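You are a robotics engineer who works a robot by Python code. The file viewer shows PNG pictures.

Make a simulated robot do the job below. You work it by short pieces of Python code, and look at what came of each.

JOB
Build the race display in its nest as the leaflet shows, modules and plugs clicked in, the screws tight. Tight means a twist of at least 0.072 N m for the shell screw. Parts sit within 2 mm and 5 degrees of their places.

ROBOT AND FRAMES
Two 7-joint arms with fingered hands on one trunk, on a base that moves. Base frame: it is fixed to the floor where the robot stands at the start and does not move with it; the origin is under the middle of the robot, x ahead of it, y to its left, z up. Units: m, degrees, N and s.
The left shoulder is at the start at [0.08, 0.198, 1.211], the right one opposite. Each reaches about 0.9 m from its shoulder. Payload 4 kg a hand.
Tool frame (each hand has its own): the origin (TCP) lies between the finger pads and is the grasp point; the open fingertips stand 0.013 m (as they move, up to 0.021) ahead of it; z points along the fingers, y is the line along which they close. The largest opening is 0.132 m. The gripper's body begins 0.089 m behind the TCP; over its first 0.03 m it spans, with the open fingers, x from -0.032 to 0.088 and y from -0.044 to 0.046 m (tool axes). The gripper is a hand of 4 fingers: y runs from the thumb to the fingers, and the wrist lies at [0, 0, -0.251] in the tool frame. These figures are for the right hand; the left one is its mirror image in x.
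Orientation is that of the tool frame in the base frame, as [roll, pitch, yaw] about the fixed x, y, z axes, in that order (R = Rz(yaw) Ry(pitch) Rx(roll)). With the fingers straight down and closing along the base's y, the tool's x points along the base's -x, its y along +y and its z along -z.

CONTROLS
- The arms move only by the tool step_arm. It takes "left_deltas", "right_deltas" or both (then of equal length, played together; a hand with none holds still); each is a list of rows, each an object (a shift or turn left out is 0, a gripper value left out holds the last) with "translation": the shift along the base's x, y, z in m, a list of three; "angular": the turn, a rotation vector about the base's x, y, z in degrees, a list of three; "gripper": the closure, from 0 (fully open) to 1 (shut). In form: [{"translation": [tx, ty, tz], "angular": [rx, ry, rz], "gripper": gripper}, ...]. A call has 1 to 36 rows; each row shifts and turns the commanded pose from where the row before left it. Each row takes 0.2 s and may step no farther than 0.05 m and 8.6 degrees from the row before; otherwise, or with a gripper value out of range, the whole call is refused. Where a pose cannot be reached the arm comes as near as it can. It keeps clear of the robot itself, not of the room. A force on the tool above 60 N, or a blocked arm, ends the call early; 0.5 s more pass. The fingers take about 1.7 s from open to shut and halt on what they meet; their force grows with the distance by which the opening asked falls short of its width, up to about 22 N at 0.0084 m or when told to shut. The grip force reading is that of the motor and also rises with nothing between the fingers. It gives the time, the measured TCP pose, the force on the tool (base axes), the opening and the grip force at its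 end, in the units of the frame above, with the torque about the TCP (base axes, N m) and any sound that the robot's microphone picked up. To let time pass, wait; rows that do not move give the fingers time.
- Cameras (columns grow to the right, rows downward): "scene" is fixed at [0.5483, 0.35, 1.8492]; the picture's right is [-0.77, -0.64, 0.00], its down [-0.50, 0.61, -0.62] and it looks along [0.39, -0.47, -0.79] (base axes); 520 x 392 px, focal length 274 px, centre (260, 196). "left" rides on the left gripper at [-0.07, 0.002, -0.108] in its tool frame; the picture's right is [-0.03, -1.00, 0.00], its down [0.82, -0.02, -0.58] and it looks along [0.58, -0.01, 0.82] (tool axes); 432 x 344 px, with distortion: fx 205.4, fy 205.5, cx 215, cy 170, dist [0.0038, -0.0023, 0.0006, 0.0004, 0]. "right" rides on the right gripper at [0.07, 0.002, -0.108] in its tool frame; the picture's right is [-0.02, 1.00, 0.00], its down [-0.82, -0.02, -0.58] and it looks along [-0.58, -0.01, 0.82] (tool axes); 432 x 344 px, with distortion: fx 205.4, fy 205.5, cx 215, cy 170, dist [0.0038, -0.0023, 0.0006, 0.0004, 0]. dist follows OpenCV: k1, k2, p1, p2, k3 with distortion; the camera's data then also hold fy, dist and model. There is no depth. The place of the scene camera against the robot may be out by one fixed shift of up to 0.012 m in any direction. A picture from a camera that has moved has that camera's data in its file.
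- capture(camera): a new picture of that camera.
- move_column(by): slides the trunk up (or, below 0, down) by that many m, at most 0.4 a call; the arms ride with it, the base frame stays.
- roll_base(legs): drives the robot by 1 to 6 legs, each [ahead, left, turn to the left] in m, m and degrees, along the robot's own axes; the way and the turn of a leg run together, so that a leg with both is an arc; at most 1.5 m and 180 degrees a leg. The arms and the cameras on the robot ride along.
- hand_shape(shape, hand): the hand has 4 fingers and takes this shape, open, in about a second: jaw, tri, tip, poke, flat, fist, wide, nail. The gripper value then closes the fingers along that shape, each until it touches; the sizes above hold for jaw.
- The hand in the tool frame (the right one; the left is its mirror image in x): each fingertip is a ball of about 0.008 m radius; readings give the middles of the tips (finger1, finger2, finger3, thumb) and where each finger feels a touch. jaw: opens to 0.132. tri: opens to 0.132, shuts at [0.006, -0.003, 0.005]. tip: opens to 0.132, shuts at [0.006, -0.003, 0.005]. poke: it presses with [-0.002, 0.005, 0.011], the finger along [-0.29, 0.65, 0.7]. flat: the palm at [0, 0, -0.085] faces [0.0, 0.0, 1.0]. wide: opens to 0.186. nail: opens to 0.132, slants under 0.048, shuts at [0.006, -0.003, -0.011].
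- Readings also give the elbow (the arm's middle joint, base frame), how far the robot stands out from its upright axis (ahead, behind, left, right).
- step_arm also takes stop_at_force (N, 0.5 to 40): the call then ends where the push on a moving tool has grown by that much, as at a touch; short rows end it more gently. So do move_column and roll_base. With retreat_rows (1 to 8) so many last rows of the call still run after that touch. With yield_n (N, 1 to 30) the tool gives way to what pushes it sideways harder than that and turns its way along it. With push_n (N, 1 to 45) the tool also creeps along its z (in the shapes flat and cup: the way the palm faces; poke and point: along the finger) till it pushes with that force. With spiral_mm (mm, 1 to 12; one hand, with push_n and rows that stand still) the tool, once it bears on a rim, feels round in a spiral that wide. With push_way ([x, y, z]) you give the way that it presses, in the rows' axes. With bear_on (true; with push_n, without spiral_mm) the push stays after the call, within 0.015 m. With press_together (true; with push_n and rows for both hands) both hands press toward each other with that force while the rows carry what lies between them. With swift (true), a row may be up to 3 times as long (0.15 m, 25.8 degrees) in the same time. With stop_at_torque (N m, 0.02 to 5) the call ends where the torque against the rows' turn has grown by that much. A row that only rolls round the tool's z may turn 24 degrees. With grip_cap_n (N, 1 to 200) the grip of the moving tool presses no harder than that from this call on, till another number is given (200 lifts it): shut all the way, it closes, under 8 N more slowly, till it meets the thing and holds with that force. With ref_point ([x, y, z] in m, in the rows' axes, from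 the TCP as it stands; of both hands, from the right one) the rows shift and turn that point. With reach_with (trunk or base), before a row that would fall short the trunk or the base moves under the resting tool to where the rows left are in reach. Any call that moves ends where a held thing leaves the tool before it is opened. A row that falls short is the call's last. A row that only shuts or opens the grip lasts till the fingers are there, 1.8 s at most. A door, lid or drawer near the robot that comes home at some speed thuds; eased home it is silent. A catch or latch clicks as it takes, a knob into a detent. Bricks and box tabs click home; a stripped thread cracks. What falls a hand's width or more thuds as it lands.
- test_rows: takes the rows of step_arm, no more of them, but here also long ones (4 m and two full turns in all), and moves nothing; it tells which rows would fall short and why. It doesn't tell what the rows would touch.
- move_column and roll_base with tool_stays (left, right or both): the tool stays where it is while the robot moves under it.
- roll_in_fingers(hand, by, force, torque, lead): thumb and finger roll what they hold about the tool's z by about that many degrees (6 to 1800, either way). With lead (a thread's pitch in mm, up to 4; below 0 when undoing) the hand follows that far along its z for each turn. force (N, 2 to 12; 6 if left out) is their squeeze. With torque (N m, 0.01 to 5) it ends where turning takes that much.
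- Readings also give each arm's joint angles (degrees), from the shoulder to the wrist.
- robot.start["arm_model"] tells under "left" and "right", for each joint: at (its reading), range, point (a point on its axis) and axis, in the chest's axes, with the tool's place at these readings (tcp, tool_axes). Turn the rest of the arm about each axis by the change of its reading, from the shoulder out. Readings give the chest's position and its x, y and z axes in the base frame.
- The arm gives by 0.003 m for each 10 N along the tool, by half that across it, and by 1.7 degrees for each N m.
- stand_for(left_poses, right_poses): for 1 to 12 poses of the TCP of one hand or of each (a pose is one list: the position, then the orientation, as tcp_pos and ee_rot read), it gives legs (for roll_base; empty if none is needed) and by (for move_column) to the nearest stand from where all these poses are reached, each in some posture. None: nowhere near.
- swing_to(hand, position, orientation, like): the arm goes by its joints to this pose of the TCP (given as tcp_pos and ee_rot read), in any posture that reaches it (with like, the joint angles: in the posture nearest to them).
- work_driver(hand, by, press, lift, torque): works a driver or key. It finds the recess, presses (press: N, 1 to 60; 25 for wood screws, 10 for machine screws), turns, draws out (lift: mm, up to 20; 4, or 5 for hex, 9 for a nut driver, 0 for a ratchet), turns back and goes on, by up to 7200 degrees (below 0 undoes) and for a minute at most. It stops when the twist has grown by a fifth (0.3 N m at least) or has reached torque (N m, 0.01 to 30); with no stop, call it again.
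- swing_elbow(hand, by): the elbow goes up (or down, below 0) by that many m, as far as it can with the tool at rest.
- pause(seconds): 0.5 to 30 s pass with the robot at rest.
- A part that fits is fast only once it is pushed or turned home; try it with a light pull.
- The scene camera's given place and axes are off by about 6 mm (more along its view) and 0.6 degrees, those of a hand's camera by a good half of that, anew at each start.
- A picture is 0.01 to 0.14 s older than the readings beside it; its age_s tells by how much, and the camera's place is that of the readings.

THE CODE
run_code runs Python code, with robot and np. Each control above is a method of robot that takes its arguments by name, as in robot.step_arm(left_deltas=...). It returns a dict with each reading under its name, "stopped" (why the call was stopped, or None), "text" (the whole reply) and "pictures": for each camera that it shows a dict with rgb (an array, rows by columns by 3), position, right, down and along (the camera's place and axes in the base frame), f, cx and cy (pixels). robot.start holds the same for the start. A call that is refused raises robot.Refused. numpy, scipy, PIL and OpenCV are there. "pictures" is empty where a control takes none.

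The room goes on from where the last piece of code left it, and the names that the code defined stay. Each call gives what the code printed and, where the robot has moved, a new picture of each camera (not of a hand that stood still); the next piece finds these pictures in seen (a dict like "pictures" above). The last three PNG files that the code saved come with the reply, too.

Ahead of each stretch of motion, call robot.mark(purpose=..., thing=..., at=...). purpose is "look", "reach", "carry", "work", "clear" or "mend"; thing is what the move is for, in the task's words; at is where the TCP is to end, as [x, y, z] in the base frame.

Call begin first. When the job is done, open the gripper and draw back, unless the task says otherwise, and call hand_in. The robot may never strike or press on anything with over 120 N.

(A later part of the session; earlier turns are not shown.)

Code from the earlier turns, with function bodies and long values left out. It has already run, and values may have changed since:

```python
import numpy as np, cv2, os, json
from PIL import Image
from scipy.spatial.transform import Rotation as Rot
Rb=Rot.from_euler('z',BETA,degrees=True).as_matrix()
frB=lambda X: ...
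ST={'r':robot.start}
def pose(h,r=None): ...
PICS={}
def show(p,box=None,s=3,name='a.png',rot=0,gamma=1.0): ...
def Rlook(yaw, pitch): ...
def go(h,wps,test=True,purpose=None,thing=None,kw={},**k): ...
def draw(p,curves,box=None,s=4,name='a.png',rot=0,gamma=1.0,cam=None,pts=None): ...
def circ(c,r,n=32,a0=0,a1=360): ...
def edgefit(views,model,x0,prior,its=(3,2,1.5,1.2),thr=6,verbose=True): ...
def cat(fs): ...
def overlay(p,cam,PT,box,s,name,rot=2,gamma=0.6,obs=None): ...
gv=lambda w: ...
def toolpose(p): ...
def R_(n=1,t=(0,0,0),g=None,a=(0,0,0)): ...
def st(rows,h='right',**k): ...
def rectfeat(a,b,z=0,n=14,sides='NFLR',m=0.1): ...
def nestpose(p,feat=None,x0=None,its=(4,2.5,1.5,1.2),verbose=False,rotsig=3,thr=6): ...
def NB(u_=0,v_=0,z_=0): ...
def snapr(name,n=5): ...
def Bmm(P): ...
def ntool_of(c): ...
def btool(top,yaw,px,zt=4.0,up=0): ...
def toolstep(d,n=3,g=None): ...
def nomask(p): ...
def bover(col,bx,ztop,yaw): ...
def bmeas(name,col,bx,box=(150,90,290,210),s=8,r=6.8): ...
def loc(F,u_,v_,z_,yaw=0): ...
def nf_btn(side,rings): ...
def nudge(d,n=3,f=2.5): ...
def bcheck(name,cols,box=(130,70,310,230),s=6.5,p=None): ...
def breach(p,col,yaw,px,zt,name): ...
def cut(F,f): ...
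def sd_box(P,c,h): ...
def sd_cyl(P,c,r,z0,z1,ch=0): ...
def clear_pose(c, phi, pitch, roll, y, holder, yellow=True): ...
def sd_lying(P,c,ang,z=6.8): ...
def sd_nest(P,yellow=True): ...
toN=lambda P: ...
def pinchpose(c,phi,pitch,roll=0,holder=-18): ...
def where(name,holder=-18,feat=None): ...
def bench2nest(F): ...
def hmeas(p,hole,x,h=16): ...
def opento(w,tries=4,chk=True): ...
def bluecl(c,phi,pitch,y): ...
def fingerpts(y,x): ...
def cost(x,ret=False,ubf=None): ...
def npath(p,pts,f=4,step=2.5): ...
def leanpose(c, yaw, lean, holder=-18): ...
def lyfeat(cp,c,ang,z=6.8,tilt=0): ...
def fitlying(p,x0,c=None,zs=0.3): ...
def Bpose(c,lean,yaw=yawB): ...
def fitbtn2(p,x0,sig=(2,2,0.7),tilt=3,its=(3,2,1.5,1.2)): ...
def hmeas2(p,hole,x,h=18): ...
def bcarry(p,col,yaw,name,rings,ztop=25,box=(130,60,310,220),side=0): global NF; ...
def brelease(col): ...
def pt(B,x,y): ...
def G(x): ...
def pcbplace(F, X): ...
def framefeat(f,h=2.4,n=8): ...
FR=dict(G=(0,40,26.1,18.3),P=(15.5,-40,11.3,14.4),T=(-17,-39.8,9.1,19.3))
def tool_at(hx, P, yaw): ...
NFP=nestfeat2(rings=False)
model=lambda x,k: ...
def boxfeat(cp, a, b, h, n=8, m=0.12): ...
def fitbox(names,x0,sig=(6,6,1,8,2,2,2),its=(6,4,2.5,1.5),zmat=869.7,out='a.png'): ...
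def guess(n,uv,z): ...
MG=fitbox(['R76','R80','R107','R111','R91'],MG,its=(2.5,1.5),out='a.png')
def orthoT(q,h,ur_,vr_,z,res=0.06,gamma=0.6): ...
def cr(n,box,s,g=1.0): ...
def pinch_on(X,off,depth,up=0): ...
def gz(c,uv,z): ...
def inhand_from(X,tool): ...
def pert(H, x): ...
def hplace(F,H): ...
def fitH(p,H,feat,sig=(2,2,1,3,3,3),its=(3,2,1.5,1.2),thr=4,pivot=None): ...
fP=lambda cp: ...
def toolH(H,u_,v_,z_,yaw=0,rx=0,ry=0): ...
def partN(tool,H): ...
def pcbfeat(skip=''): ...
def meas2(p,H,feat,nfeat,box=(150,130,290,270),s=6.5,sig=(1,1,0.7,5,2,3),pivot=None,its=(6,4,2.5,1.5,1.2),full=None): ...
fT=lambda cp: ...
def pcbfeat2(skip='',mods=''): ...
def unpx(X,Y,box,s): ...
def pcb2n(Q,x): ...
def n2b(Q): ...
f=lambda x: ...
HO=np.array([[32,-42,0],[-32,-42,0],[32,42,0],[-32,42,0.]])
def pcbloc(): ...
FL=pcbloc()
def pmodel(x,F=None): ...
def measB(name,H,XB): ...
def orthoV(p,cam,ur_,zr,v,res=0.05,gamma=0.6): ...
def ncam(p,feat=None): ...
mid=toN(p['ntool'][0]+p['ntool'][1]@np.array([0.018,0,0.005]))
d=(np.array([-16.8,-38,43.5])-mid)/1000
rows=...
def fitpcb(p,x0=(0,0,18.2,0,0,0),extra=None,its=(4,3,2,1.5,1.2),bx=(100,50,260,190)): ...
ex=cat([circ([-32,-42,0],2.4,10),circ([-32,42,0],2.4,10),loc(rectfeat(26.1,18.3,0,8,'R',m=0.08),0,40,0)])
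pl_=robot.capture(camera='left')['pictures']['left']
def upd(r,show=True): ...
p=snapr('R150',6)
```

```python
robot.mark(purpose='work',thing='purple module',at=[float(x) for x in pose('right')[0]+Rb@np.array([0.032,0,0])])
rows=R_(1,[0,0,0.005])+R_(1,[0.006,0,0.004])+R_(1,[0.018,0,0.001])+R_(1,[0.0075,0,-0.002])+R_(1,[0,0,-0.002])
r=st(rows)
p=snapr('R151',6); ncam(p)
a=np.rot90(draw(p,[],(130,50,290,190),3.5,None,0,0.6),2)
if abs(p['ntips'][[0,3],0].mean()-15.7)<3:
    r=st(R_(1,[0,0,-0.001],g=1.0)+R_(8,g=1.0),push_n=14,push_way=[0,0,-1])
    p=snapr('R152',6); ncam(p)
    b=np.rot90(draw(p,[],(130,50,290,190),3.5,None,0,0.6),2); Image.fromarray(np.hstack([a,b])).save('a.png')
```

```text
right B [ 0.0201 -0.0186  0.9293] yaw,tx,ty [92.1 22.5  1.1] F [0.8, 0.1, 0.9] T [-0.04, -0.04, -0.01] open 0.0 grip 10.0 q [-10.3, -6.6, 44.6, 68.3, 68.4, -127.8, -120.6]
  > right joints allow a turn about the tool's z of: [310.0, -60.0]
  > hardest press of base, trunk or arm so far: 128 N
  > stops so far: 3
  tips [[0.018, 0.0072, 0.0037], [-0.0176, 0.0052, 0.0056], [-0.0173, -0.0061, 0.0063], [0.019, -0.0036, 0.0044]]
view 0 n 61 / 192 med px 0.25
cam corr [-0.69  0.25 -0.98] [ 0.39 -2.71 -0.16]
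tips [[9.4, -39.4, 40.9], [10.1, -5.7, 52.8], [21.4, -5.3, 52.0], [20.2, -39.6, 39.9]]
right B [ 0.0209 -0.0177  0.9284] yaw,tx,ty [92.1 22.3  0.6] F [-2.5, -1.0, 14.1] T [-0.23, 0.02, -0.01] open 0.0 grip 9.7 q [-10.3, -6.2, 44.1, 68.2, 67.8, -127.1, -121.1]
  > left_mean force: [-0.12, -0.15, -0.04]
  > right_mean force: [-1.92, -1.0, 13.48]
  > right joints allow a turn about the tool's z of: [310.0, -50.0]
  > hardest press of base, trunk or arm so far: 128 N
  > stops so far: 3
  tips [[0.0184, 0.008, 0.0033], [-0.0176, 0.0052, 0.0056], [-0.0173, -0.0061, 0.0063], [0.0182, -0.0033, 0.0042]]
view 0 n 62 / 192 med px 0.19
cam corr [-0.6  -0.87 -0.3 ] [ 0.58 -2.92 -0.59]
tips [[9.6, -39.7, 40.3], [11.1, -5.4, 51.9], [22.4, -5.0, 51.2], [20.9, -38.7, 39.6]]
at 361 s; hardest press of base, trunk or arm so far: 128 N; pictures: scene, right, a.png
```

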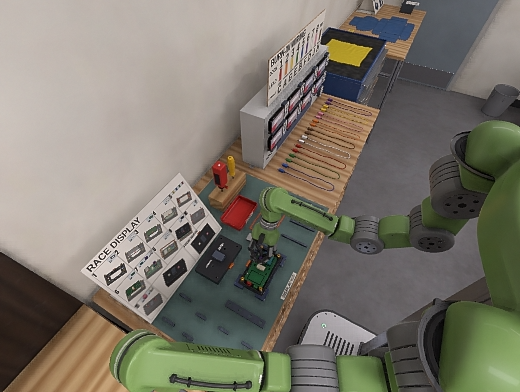

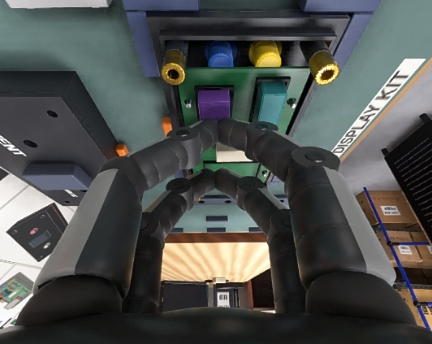

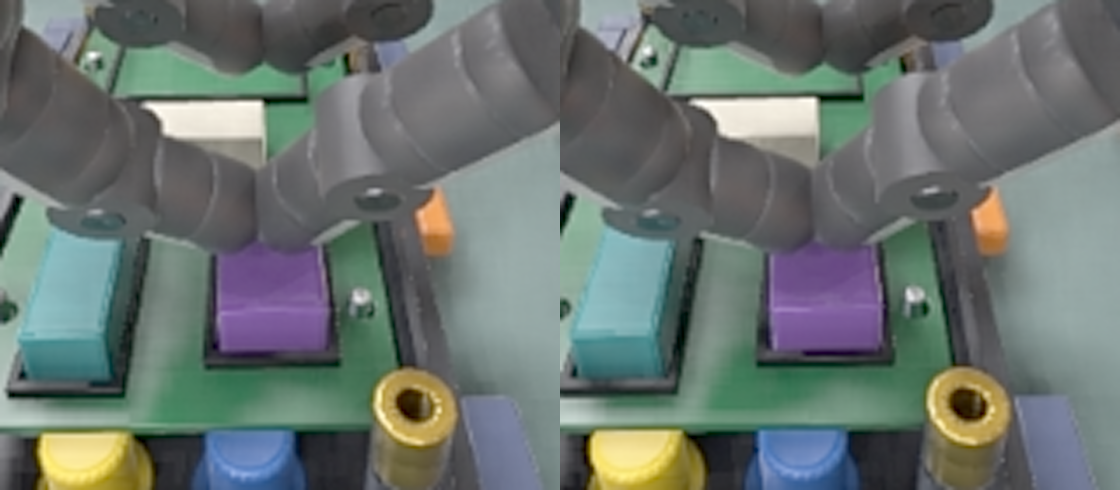

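```python
names=['R146','R148','R149','R150','R151','R152']
rowsP=[];rowsT=[]
for n in names:
    q=PICS[n]; c=q['ncam']
    a=orthoV(q,c,(10,22),(13,35),-52,res=0.06); b=orthoV(q,c,(-23,-11),(13,35),-56.9,res=0.06)
    cv2.putText(a,n,(60,350),0,0.6,(255,255,255),1); rowsP.append(a); rowsT.append(b)
Image.fromarray(np.vstack([np.hstack(rowsP),np.hstack(rowsT)])).save('a.png')
```

```text
at 361 s; hardest press of base, trunk or arm so far: 128 N; pictures: a.png
```

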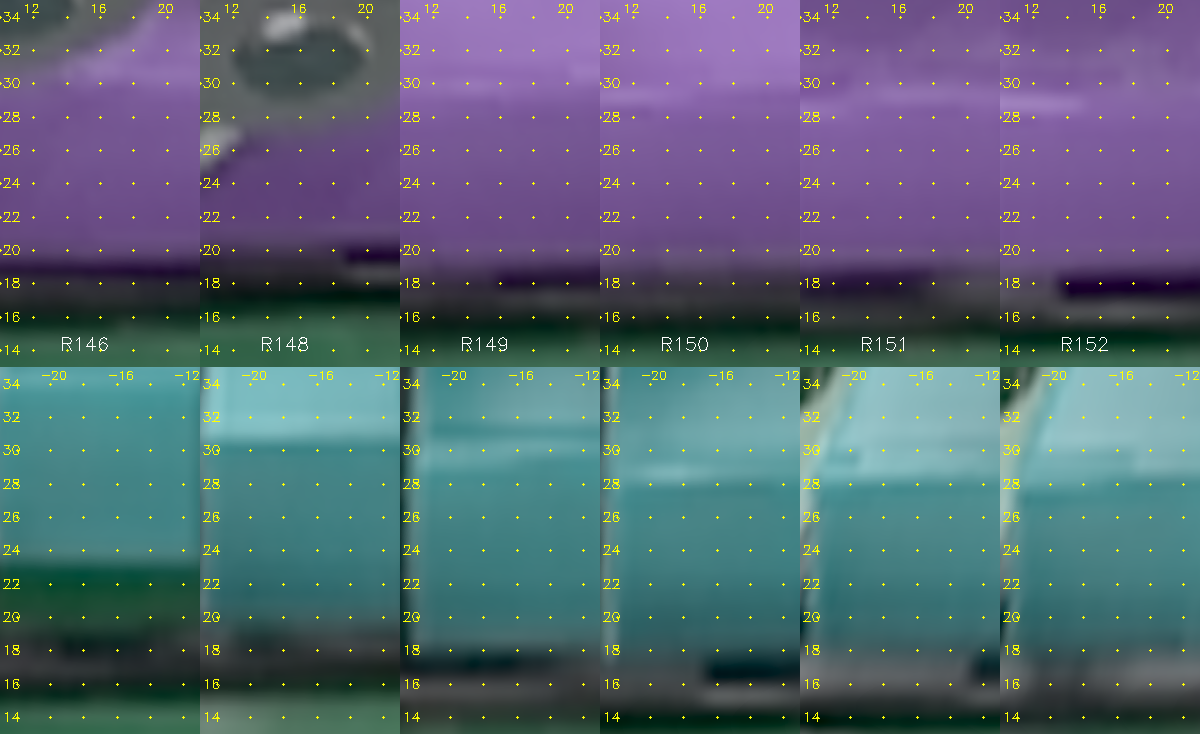

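```python
robot.mark(purpose='work',thing='purple module',at=[float(x) for x in pose('right')[0]+Rb@np.array([0,0.004,-0.007])])
r=st(R_(1,[0,0,0.004])+R_(1,[0,0.002,0.003],g=gv(0.0195))+R_(1,[0,0.002,0]))
r=opento(0.0195)
p=snapr('R153',6); ncam(p)
mid=p['ntips'][[0,3]].mean(0); p['mid']=mid; print(mid)
r=npath(p,[[16.0,-35,mid[2]-2],[16.0,-35,32.6]],f=2.5,step=3)
p=snapr('R154',6); ncam(p); show(p,(130,50,290,190),7,'a.png',rot=2,gamma=0.6)
```

```text
right B [ 0.0208 -0.0136  0.9283] yaw,tx,ty [92.  22.5  1. ] F [0.9, 0.0, -0.1] T [-0.01, 0.02, 0.02] open 0.0192 grip 0.0 q [-10.9, -6.5, 44.6, 68.2, 68.1, -127.4, -120.3]
  > right joints allow a turn about the tool's z of: [310.0, -60.0]
  > hardest press of base, trunk or arm so far: 128 N
  > stops so far: 3
  tips [[0.018, 0.0161, 0.0052], [-0.0181, 0.0166, 0.0056], [-0.0181, -0.0182, 0.0054], [0.0176, -0.0179, 0.0043]]
pairs open 20.1 19.8 touch None
view 0 n 66 / 192 med px 0.24
cam corr [-0.39 -0.33  0.26] [ 0.67 -0.85 -0.99]
tips [[-1.5, -34.3, 39.1], [-2.1, -1.0, 53.1], [33.7, 0.6, 52.5], [34.6, -32.8, 39.8]]
[ 16.543  -33.577   39.4535]
right B [ 0.0205 -0.0151  0.9221] yaw,tx,ty [92.  22.6  1. ] F [-0.1, -0.3, 0.0] T [-0.02, 0.01, 0.01] open 0.0199 grip 0.1 q [-10.6, -6.3, 43.5, 68.2, 67.3, -126.0, -121.7]
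  > right_touch: [[0.0209, 0.0269, 0.0069], -, -, -]
  > right joints allow a turn about the tool's z of: [310.0, -50.0]
  > hardest press of base, trunk or arm so far: 128 N
  > stops so far: 3
  tips [[0.0182, 0.0173, 0.0051], [-0.0181, 0.0176, 0.0048], [-0.0181, -0.0182, 0.0054], [0.0176, -0.0179, 0.0043]]
view 0 n 77 / 192 med px 0.25
cam corr [-1.74 -1.21 -0.98] [ 3.16 -4.29  0.9 ]
tips [[-1.2, -36.9, 32.4], [-2.8, -3.5, 46.7], [33.0, -1.9, 46.2], [33.9, -35.3, 33.4]]
at 364 s; hardest press of base, trunk or arm so far: 128 N; pictures: scene, right, a.png
```

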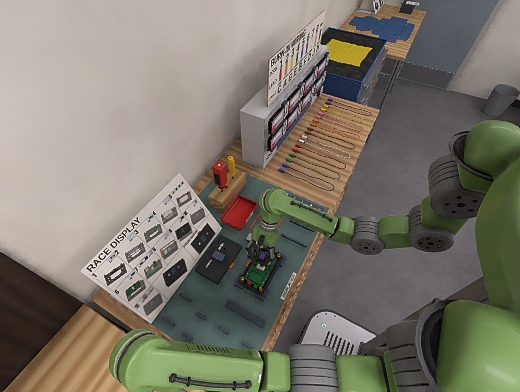

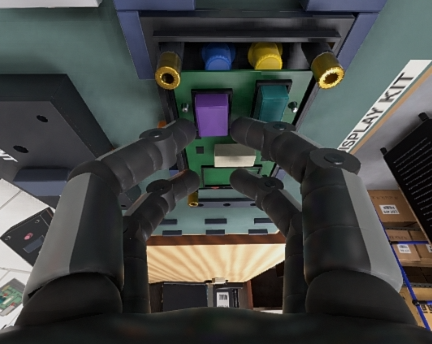

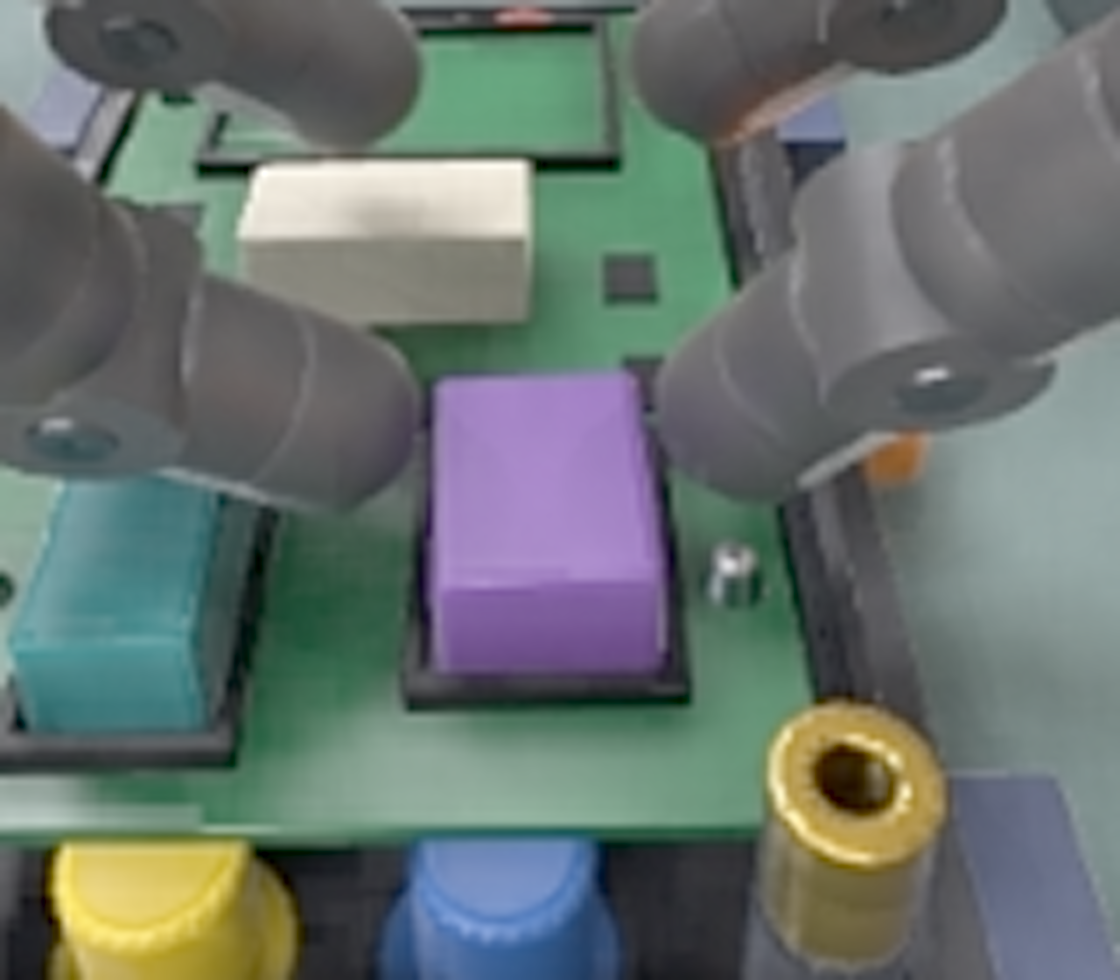

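```python
r=st(R_(4,g=1.0),grip_cap_n=5)
p0_=snapr('R155',6)
r=st(R_(3,[0,0,0.0011]),stop_at_force=3)
p=snapr('R156',6)
Image.fromarray(np.hstack([np.rot90(draw(q,[],(160,50,290,150),5,None,0,0.6),2) for q in (p0_,p)])).save('a.png')
```

```text
right B [ 0.0202 -0.0146  0.9223] yaw,tx,ty [92.  22.6  1. ] F [-0.6, -0.2, 1.1] T [-0.03, 0.02, -0.01] open 0.0092 grip 3.1 q [-10.7, -6.3, 43.5, 68.3, 67.2, -126.0, -121.7]
  > left_mean force: [0.09, 0.07, 0.08]
  > right_mean force: [-0.13, -0.06, 0.26]
  > right_touch: [[0.02, 0.0092, 0.0087], -, -, [0.0202, -0.0089, 0.0079]]
  > right joints allow a turn about the tool's z of: [310.0, -50.0]
  > hardest press of base, trunk or arm so far: 128 N
  > stops so far: 3
  tips [[0.0175, 0.0138, 0.0064], [-0.0178, 0.0046, 0.0049], [-0.0175, -0.0071, 0.0056], [0.0175, -0.0133, 0.0051]]
right B [ 0.0184 -0.0151  0.925 ] yaw,tx,ty [92.  22.5  1. ] F [-0.3, 0.4, 1.2] T [-0.02, -0.01, -0.03] open 0.0072 grip 4.0 q [-10.7, -6.5, 44.1, 68.3, 67.7, -126.7, -121.0]
  > right_touch: [[0.0216, 0.0078, 0.0113], -, -, [0.0212, -0.009, 0.0101]]
  > right joints allow a turn about the tool's z of: [310.0, -60.0]
  > hardest press of base, trunk or arm so far: 128 N
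  > stops so far: 3
  tips [[0.0185, 0.0102, 0.0026], [-0.0178, 0.0046, 0.0049], [-0.0175, -0.0071, 0.0056], [0.0176, -0.0096, 0.003]]
at 366 s; hardest press of base, trunk or arm so far: 128 N; pictures: scene, right, a.png
```

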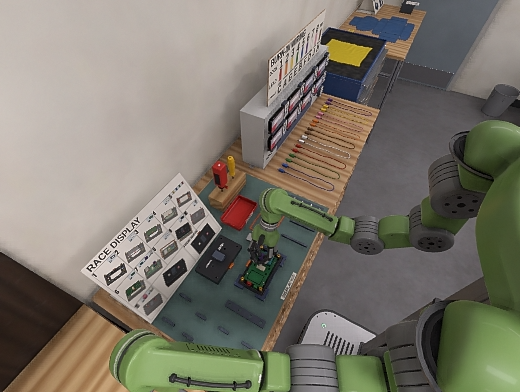

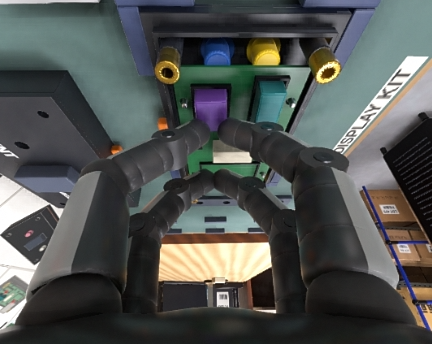

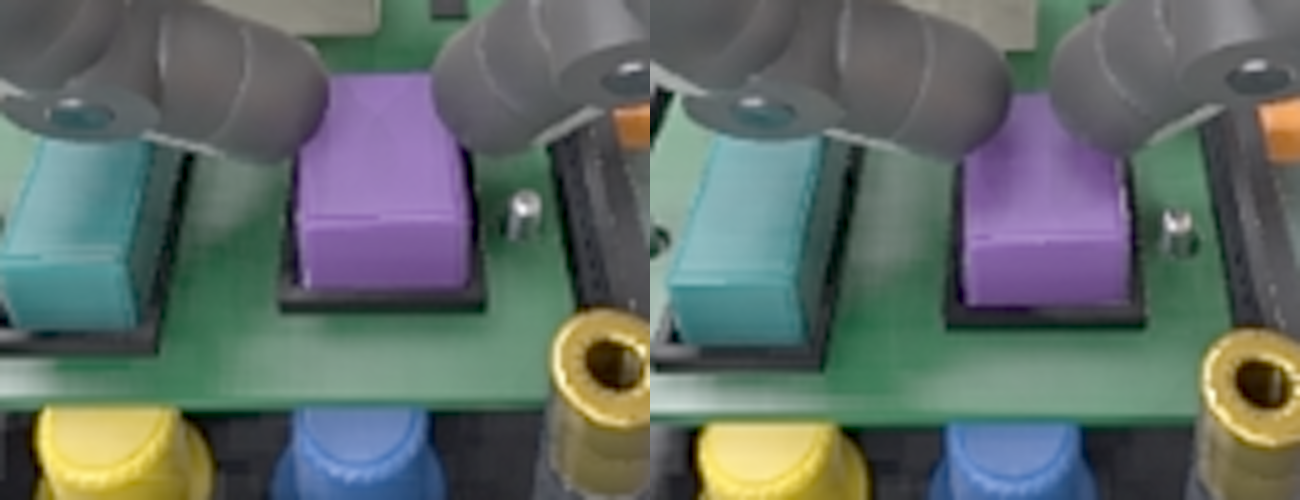

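```python
r=opento(0.014,chk=False)
tA,RA=leanpose(NB(15.7,-40.5,44),0,0,holder=18)
t0,R0_=pose('right')
wps=[(t0+[0,0,0.018],R0_),(tA+[0,0,0.02],Rlook(45,10),gv(0.028)),(tA+[0,0,0.008],RA),(tA,RA)]
r=go('right',wps,purpose='reach',thing='purple module',wmax=8)
p=snapr('R157',6); ncam(p); show(p,(90,30,340,230),4.5,'a.png',rot=2,gamma=0.6)
```

```text
pairs open 13.2 13.2 touch None
right B [ 0.0386 -0.0346  0.928 ] yaw,tx,ty [ 0.2 -0.2  0.1] F [0.7, 0.2, 1.0] T [0.01, 0.01, -0.02] open 0.0283 grip 0.0 q [-20.0, -4.1, 58.4, 48.0, 45.8, -128.4, -24.4]
  > right joints allow a turn about the tool's z of: [210.0, -160.0]
  > hardest press of base, trunk or arm so far: 128 N
  > stops so far: 3
view 0 n 80 / 192 med px 0.26
cam corr [-1.   -0.59 -0.05] [ 0.18 -3.19 -0.99]
tips [[16.5, -18.7, 45.9], [52.3, -18.7, 46.7], [52.5, -61.6, 46.0], [15.7, -62.0, 45.9]]
at 370 s; hardest press of base, trunk or arm so far: 128 N; pictures: scene, right, a.png
```

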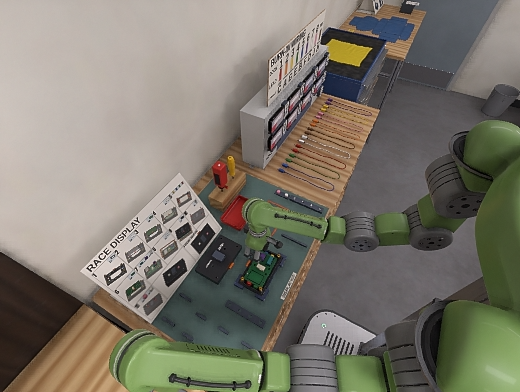

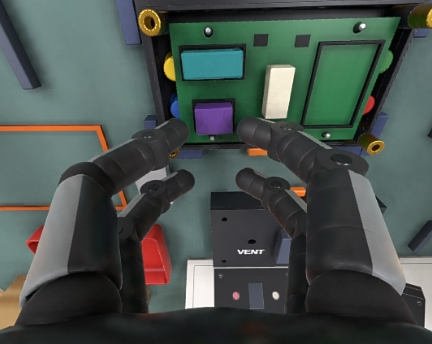

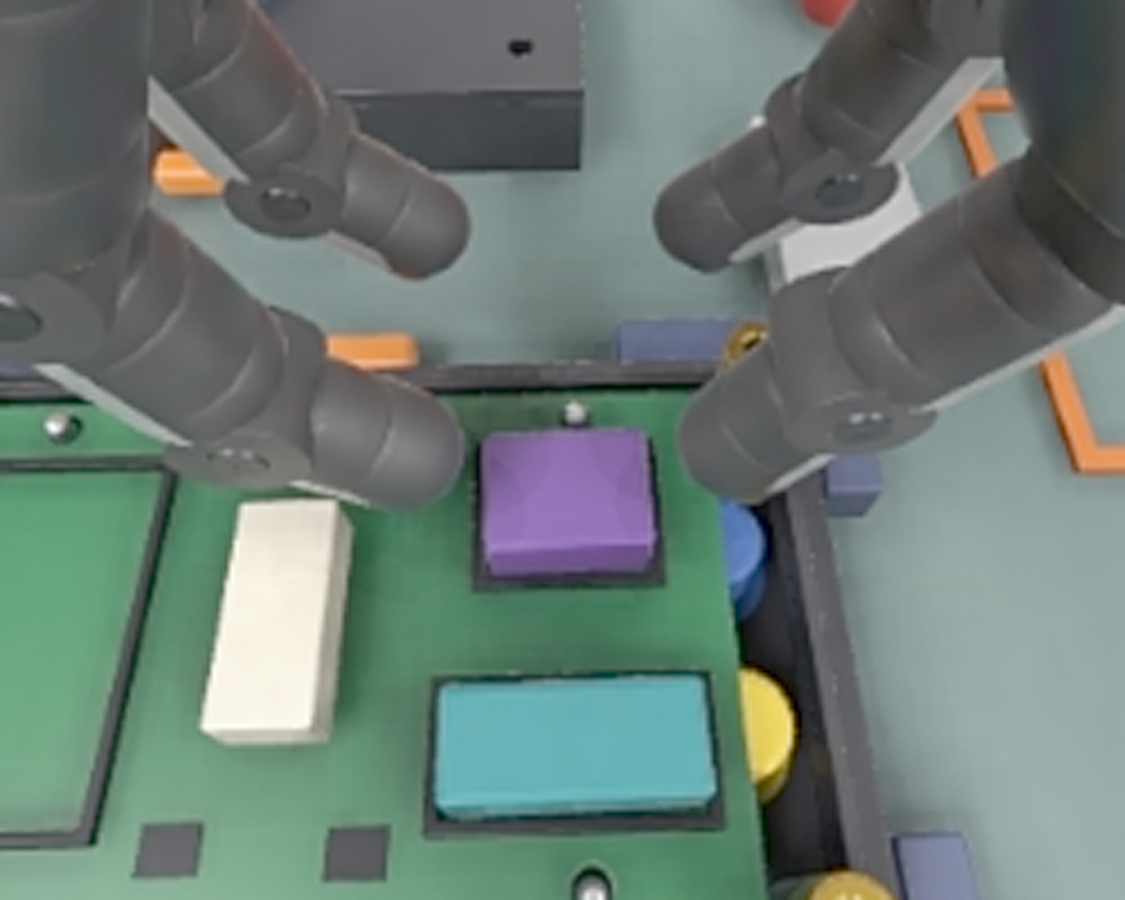

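```python
p['mid']=p['ntips'][[0,3]].mean(0); print(p['mid'])
r=npath(p,[[16.3,-40.8,28.8]],f=3,step=4)
p=snapr('R158',4); ncam(p)
if p['ntips'][[0,3],2].mean()<30.3:
    robot.mark(purpose='work',thing='purple module',at=[float(x) for x in pose('right')[0]+[0,0,0.003]])
    r=st(R_(4,g=1.0),grip_cap_n=6)
    p0_=snapr('R159',6)
    r=st(R_(3,[0,0,0.0012]),stop_at_force=3)
    p=snapr('R160',6)
    Image.fromarray(np.vstack([np.rot90(draw(q,[],(140,20,400,160),4,None,0,0.6),2) for q in (p0_,p)])).save('a.png')
```

```text
[ 16.0667 -40.305   45.8761]
right B [ 0.0379 -0.035   0.9105] yaw,tx,ty [ 0.2 -0.2  0.1] F [-0.2, -0.9, 0.5] T [-0.03, -0.01, -0.01] open 0.0284 grip 0.2 q [-19.9, -3.9, 55.7, 48.4, 43.7, -124.9, -26.7]
  > right_touch: [[0.018, 0.0325, 0.0043], -, -, -]
  > right joints allow a turn about the tool's z of: [210.0, -150.0]
  > hardest press of base, trunk or arm so far: 128 N
  > stops so far: 3
  tips [[0.0178, 0.0216, 0.005], [-0.018, 0.0214, 0.0042], [-0.018, -0.0215, 0.0051], [0.0188, -0.0217, 0.0052]]
view 0 n 57 / 192 med px 0.37
cam corr [-1.29 -1.72  0.25] [ 1.94 -1.05  0.66]
tips [[15.6, -20.1, 28.4], [51.4, -20.0, 29.1], [51.7, -62.9, 28.3], [14.9, -63.4, 28.2]]
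right B [ 0.0381 -0.0346  0.9104] yaw,tx,ty [ 0.2 -0.1  0.2] F [1.0, -0.1, 0.1] T [-0.01, 0.03, 0.02] open 0.0155 grip 5.9 q [-19.9, -3.8, 55.6, 48.4, 43.7, -124.9, -26.7]
  > left_mean force: [-0.05, 0.19, -0.14]
  > right_mean force: [-0.03, 0.19, 0.22]
  > right_touch: [[0.0179, 0.0117, 0.005], -, -, [0.0187, -0.0118, 0.0047]]
  > right joints allow a turn about the tool's z of: [210.0, -150.0]
  > hardest press of base, trunk or arm so far: 128 N
  > stops so far: 3
  tips [[0.0176, 0.0192, 0.0045], [-0.0191, 0.0071, 0.0049], [-0.018, -0.0069, 0.0045], [0.0183, -0.0186, 0.0049]]
right B [ 0.0382 -0.0371  0.9139] yaw,tx,ty [ 0.1 -0.3  0.2] F [-1.6, 0.9, -1.1] T [-0.03, -0.04, -0.01] open 0.0143 grip 6.0 q [-19.8, -3.8, 56.0, 48.3, 44.0, -125.4, -26.5]
  > right_touch: [[0.0178, 0.0122, 0.0046], -, -, [0.0192, -0.0119, 0.005]]
  > right joints allow a turn about the tool's z of: [210.0, -150.0]
  > hardest press of base, trunk or arm so far: 128 N
  > stops so far: 3
  tips [[0.0179, 0.0184, 0.005], [-0.018, 0.0065, 0.0037], [-0.0177, -0.0054, 0.005], [0.0173, -0.0187, 0.0045]]
at 375 s; hardest press of base, trunk or arm so far: 128 N; pictures: scene, right, a.png
```

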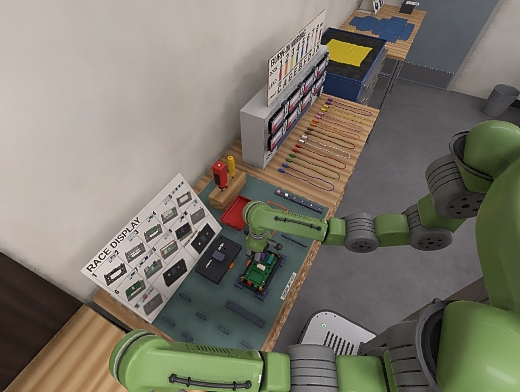

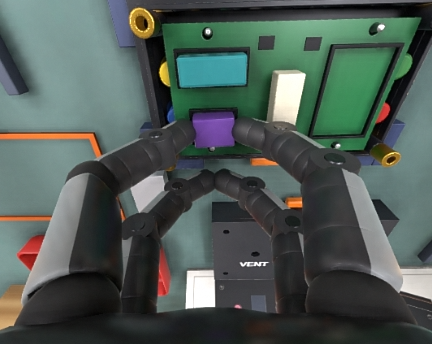

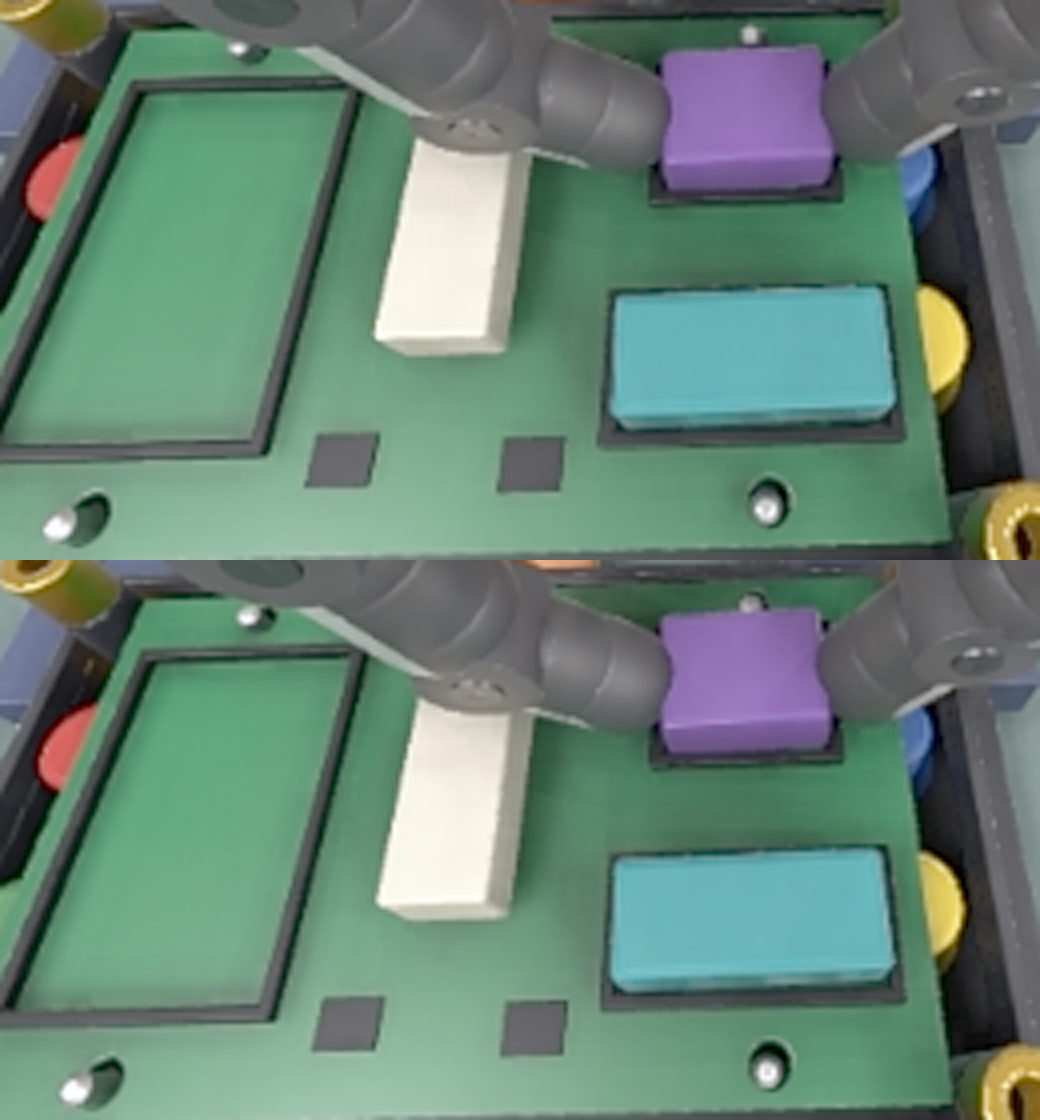

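```python
FL0=FL
F2=[rectfeat(36.2,63.5,0,16,'FLR',m=0.05),rectfeat(36.2,63.5,-1.6,16,'N',m=0.05),loc(rectfeat(15,6.9,0,8,'FLN',m=0.1),0,0,11.9)]
for k in 'PTG': f=FR[k]; F2+=[loc(rectfeat(f[2],f[3],0,8,'FLR',m=0.08),f[0],f[1],2.4),loc(rectfeat(f[2],f[3],0,8,'N',m=0.08),f[0],f[1],0.3)]
FL=cat(F2)
for n in ('R159','R160'):
    q=PICS[n]; ncam(q); x=fitpcb(q,x0=(0,0,18.3 if n=='R159' else 19.5,0,0 if n=='R159' else -1.5,0),bx=(140,10,400,170))
r=st(R_(3,[0,0,-0.0011]),stop_at_force=3)
r=opento(0.028)
```

```text
view 0 n 73 / 192 med px 0.24
cam corr [-1.24 -0.85  0.49] [-1.51  0.01  0.21]
tips [[15.9, -21.5, 28.8], [52.6, -33.3, 28.4], [51.6, -47.3, 28.8], [15.4, -59.3, 28.5]]
view 0 n 127 / 184 med px 0.29
pcb [-0.01 -0.81 19.    0.07 -0.62 -0.01] [0.06 0.07 0.18 0.08 0.18 0.28] holes [[32.0, -42.8, 19.5], [-32.0, -42.8, 19.5], [31.9, 41.2, 18.6], [-32.1, 41.2, 18.5]]
view 0 n 71 / 192 med px 0.16
cam corr [-0.78  1.23 -0.18] [-2.47  0.37 -1.24]
tips [[15.9, -22.2, 31.4], [51.9, -33.9, 32.6], [51.6, -45.8, 31.4], [16.7, -59.3, 32.1]]
view 0 n 129 / 184 med px 0.28
pcb [ 0.05 -0.73 20.65  0.   -2.52 -0.21] [0.06 0.07 0.19 0.08 0.19 0.28] holes [[32.0, -42.7, 22.6], [-32.0, -42.7, 22.4], [32.1, 41.2, 18.9], [-31.9, 41.2, 18.7]]
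right B [ 0.0389 -0.0369  0.9104] yaw,tx,ty [ 0.2 -0.2  0.2] F [-2.3, 0.6, 0.6] T [0.01, 0.03, 0.0] open 0.0143 grip 5.9 q [-19.8, -3.6, 55.5, 48.2, 43.6, -124.8, -26.9]
  > right_touch: [[0.0184, 0.0117, 0.0046], -, -, [0.0191, -0.0118, 0.0052]]
  > right joints allow a turn about the tool's z of: [210.0, -150.0]
  > hardest press of base, trunk or arm so far: 128 N
  > stops so far: 3
  tips [[0.0179, 0.0184, 0.005], [-0.018, 0.0065, 0.0037], [-0.0177, -0.0054, 0.005], [0.0173, -0.0187, 0.0045]]
pairs open 28.4 27.4 touch None
at 377 s; hardest press of base, trunk or arm so far: 128 N; pictures: scene, right, a.png
```

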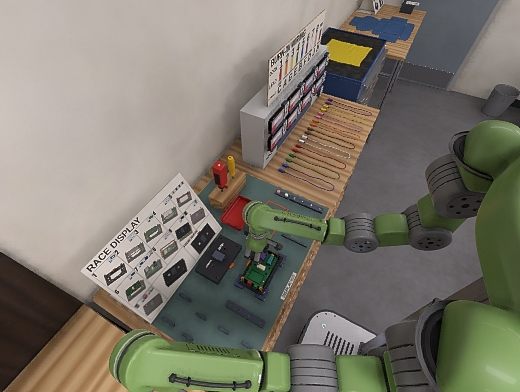

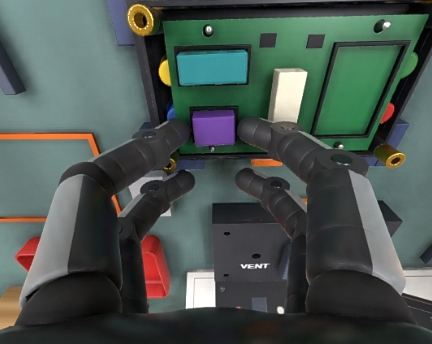

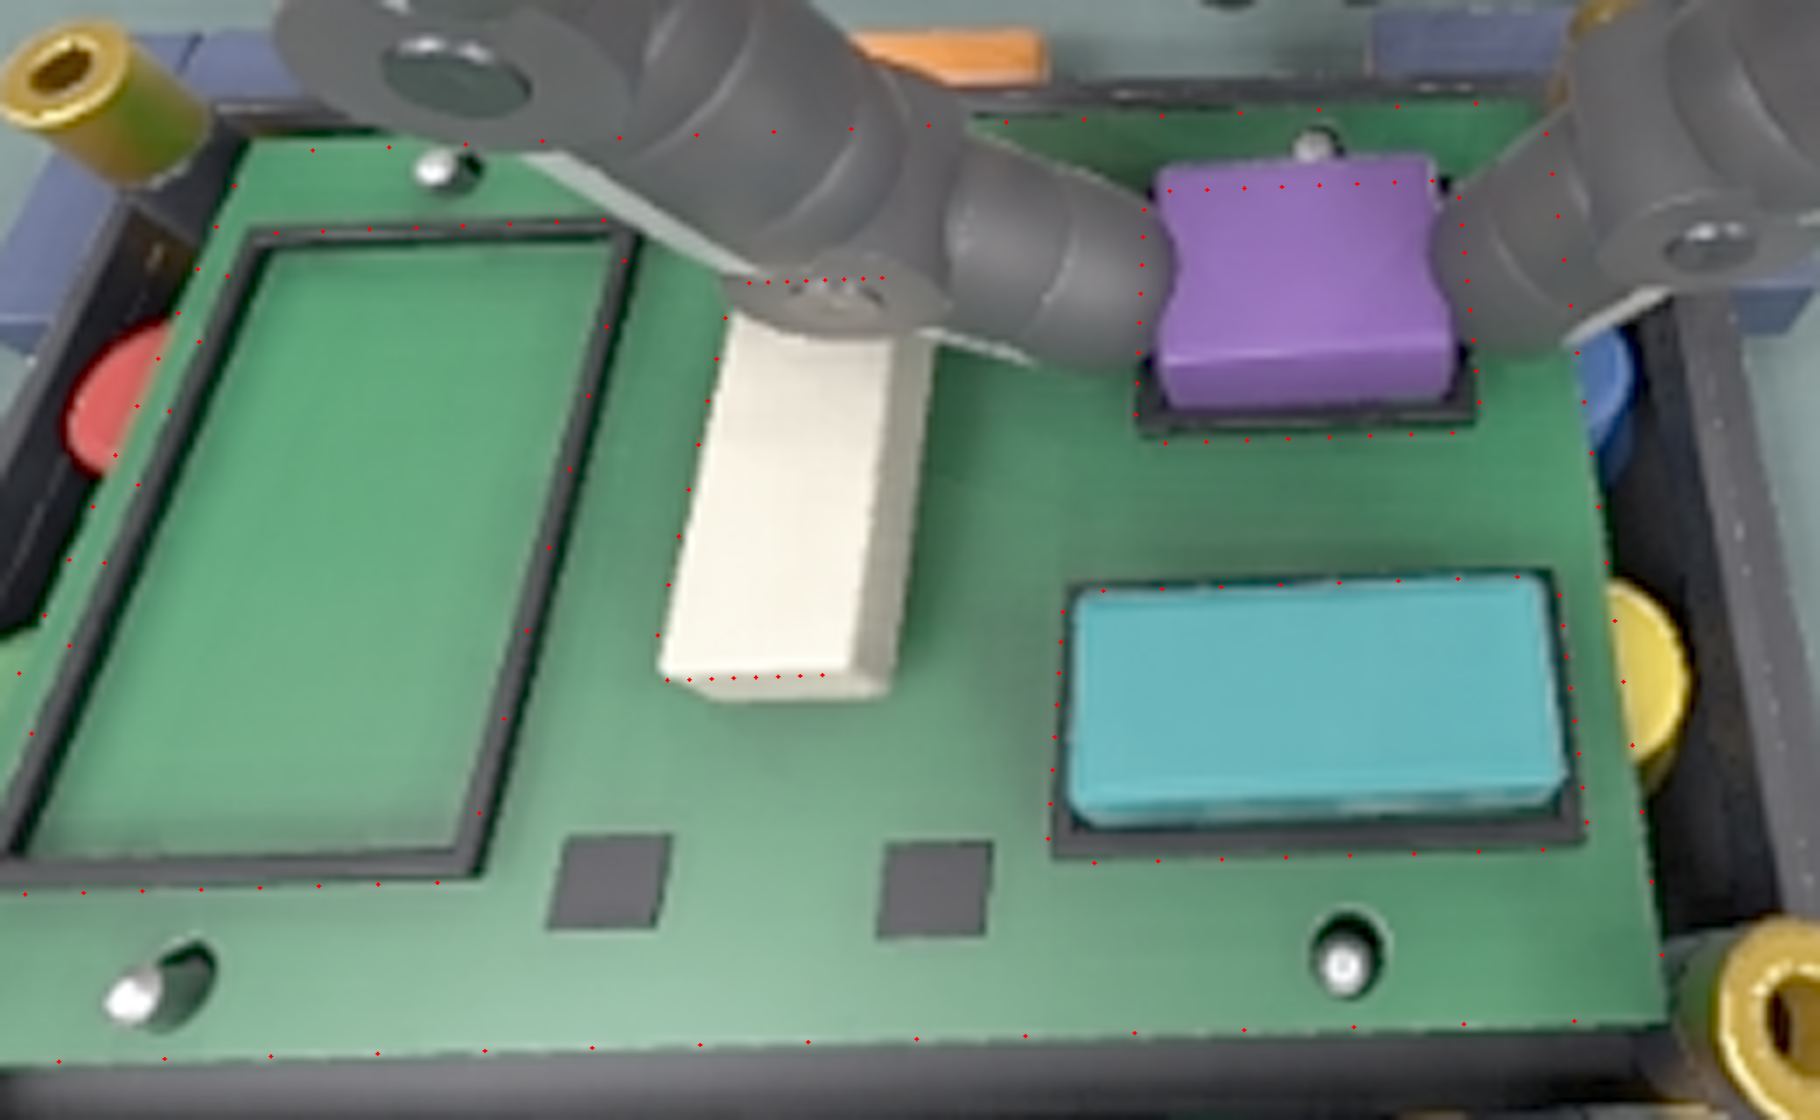

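```python
tG,RG=leanpose(frB([MG[0]/1000,MG[1]/1000,0.8795]),MG[3],0,holder=0)
t0,R0_=pose('right')
wps=[(t0+[0,0,0.028],R0_),(tG+[0,0,0.055],RG,gv(0.039)),(tG+[0,0,0.032],RG)]
robot.mark(purpose='reach',thing='shield module',at=[float(x) for x in tG])
r=go('right',wps,vmax=0.03)
p=snapr('R161',8)
X=fitbox(['R161'],MG,sig=(4,4,0.5,4,0.5,0.5,0.5),its=(6,4,2.5,1.5),out='a.png')
tt,Rt=toolpose(p); print('tips',[Bmm(tt+Rt@t_).round(1).tolist() for t_ in p['tips']])
show(p,None,2.5,'b.png',rot=2,gamma=0.7)
```

```text
right B [ 0.0952 -0.0961  0.9191] yaw,tx,ty [0.7 0.2 0.1] F [0.2, -0.6, -0.1] T [-0.01, 0.03, -0.02] open 0.0393 grip 0.1 q [-10.8, 7.4, 49.0, 43.5, 43.5, -124.2, -36.7]
  > right joints allow a turn about the tool's z of: [220.0, -140.0]
  > hardest press of base, trunk or arm so far: 128 N
  > stops so far: 3
[ 95.84 -96.41 880.61   0.94  23.66  15.91  10.96] [0.2  0.12 0.35 0.47 0.15 0.12 0.34]
tips [[76.2, -69.2, 913.3], [112.8, -67.3, 913.3], [113.2, -123.5, 914.4], [77.1, -123.4, 913.3]]
at 379 s; hardest press of base, trunk or arm so far: 128 N; pictures: scene, right, a.png, b.png
```

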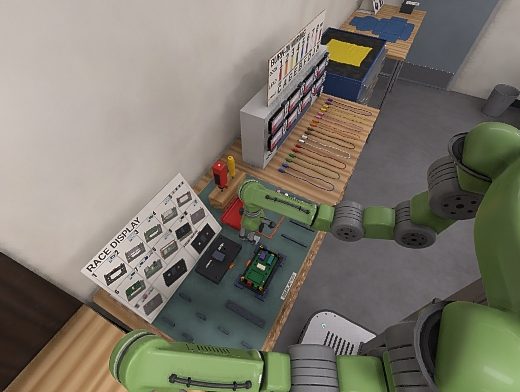

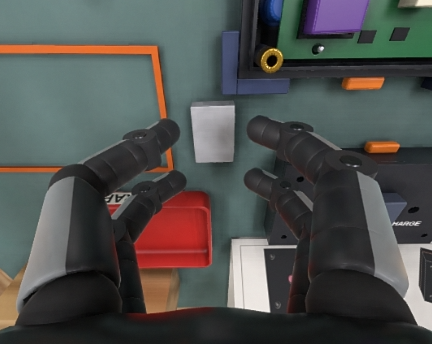

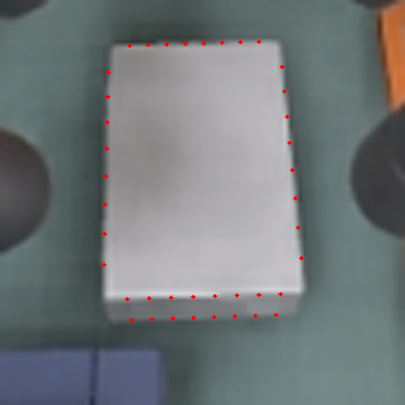

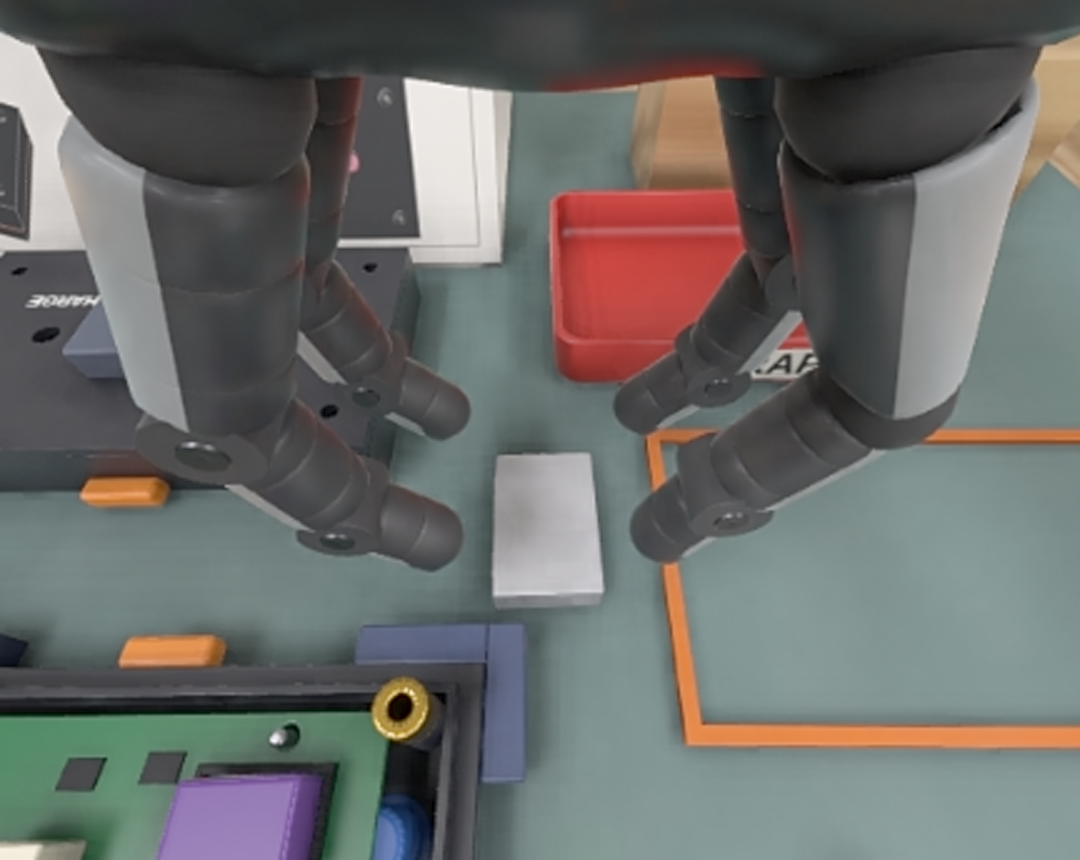

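```python
XG=X.copy()
tG,RG=leanpose(frB([XG[0]/1000,XG[1]/1000,0.8795]),XG[3],0,holder=0)
r=go('right',[(tG,RG)],start=toolpose(p),kw=dict(stop_at_force=3),vmax=0.012)
p=snapr('R162',8)
X=fitbox(['R162'],XG,sig=(3,3,0.3,3,0.2,0.2,0.2),its=(4,2.5,1.5),out='a.png')
tt,Rt=toolpose(p); T=np.array([Bmm(tt+Rt@t_) for t_ in p['tips']]); print('tips in module',Rot.from_euler('z',-X[3],degrees=True).apply(T-X[:3]).round(1).tolist())
```

```text
right B [ 0.0966 -0.0953  0.882 ] yaw,tx,ty [0.7 0.3 0. ] F [1.7, -0.3, 1.0] T [0.04, 0.0, 0.0] open 0.0394 grip 0.0 q [-10.9, 9.2, 43.2, 42.9, 39.3, -116.8, -40.9]
  > right_touch: [[0.0172, 0.0272, 0.0154], -, -, -]
  > right joints allow a turn about the tool's z of: [220.0, -130.0]
  > hardest press of base, trunk or arm so far: 128 N
  > stops so far: 3
[ 96.3  -95.72 880.6    0.79  23.56  15.79  10.97] [0.17 0.11 0.22 0.42 0.11 0.1  0.17]
tips in module [[-17.6, 27.2, -2.0], [18.6, 29.4, -3.3], [18.2, -26.8, -2.3], [-19.1, -25.6, -2.4]]
at 381 s; hardest press of base, trunk or arm so far: 128 N; pictures: scene, right, a.png
```

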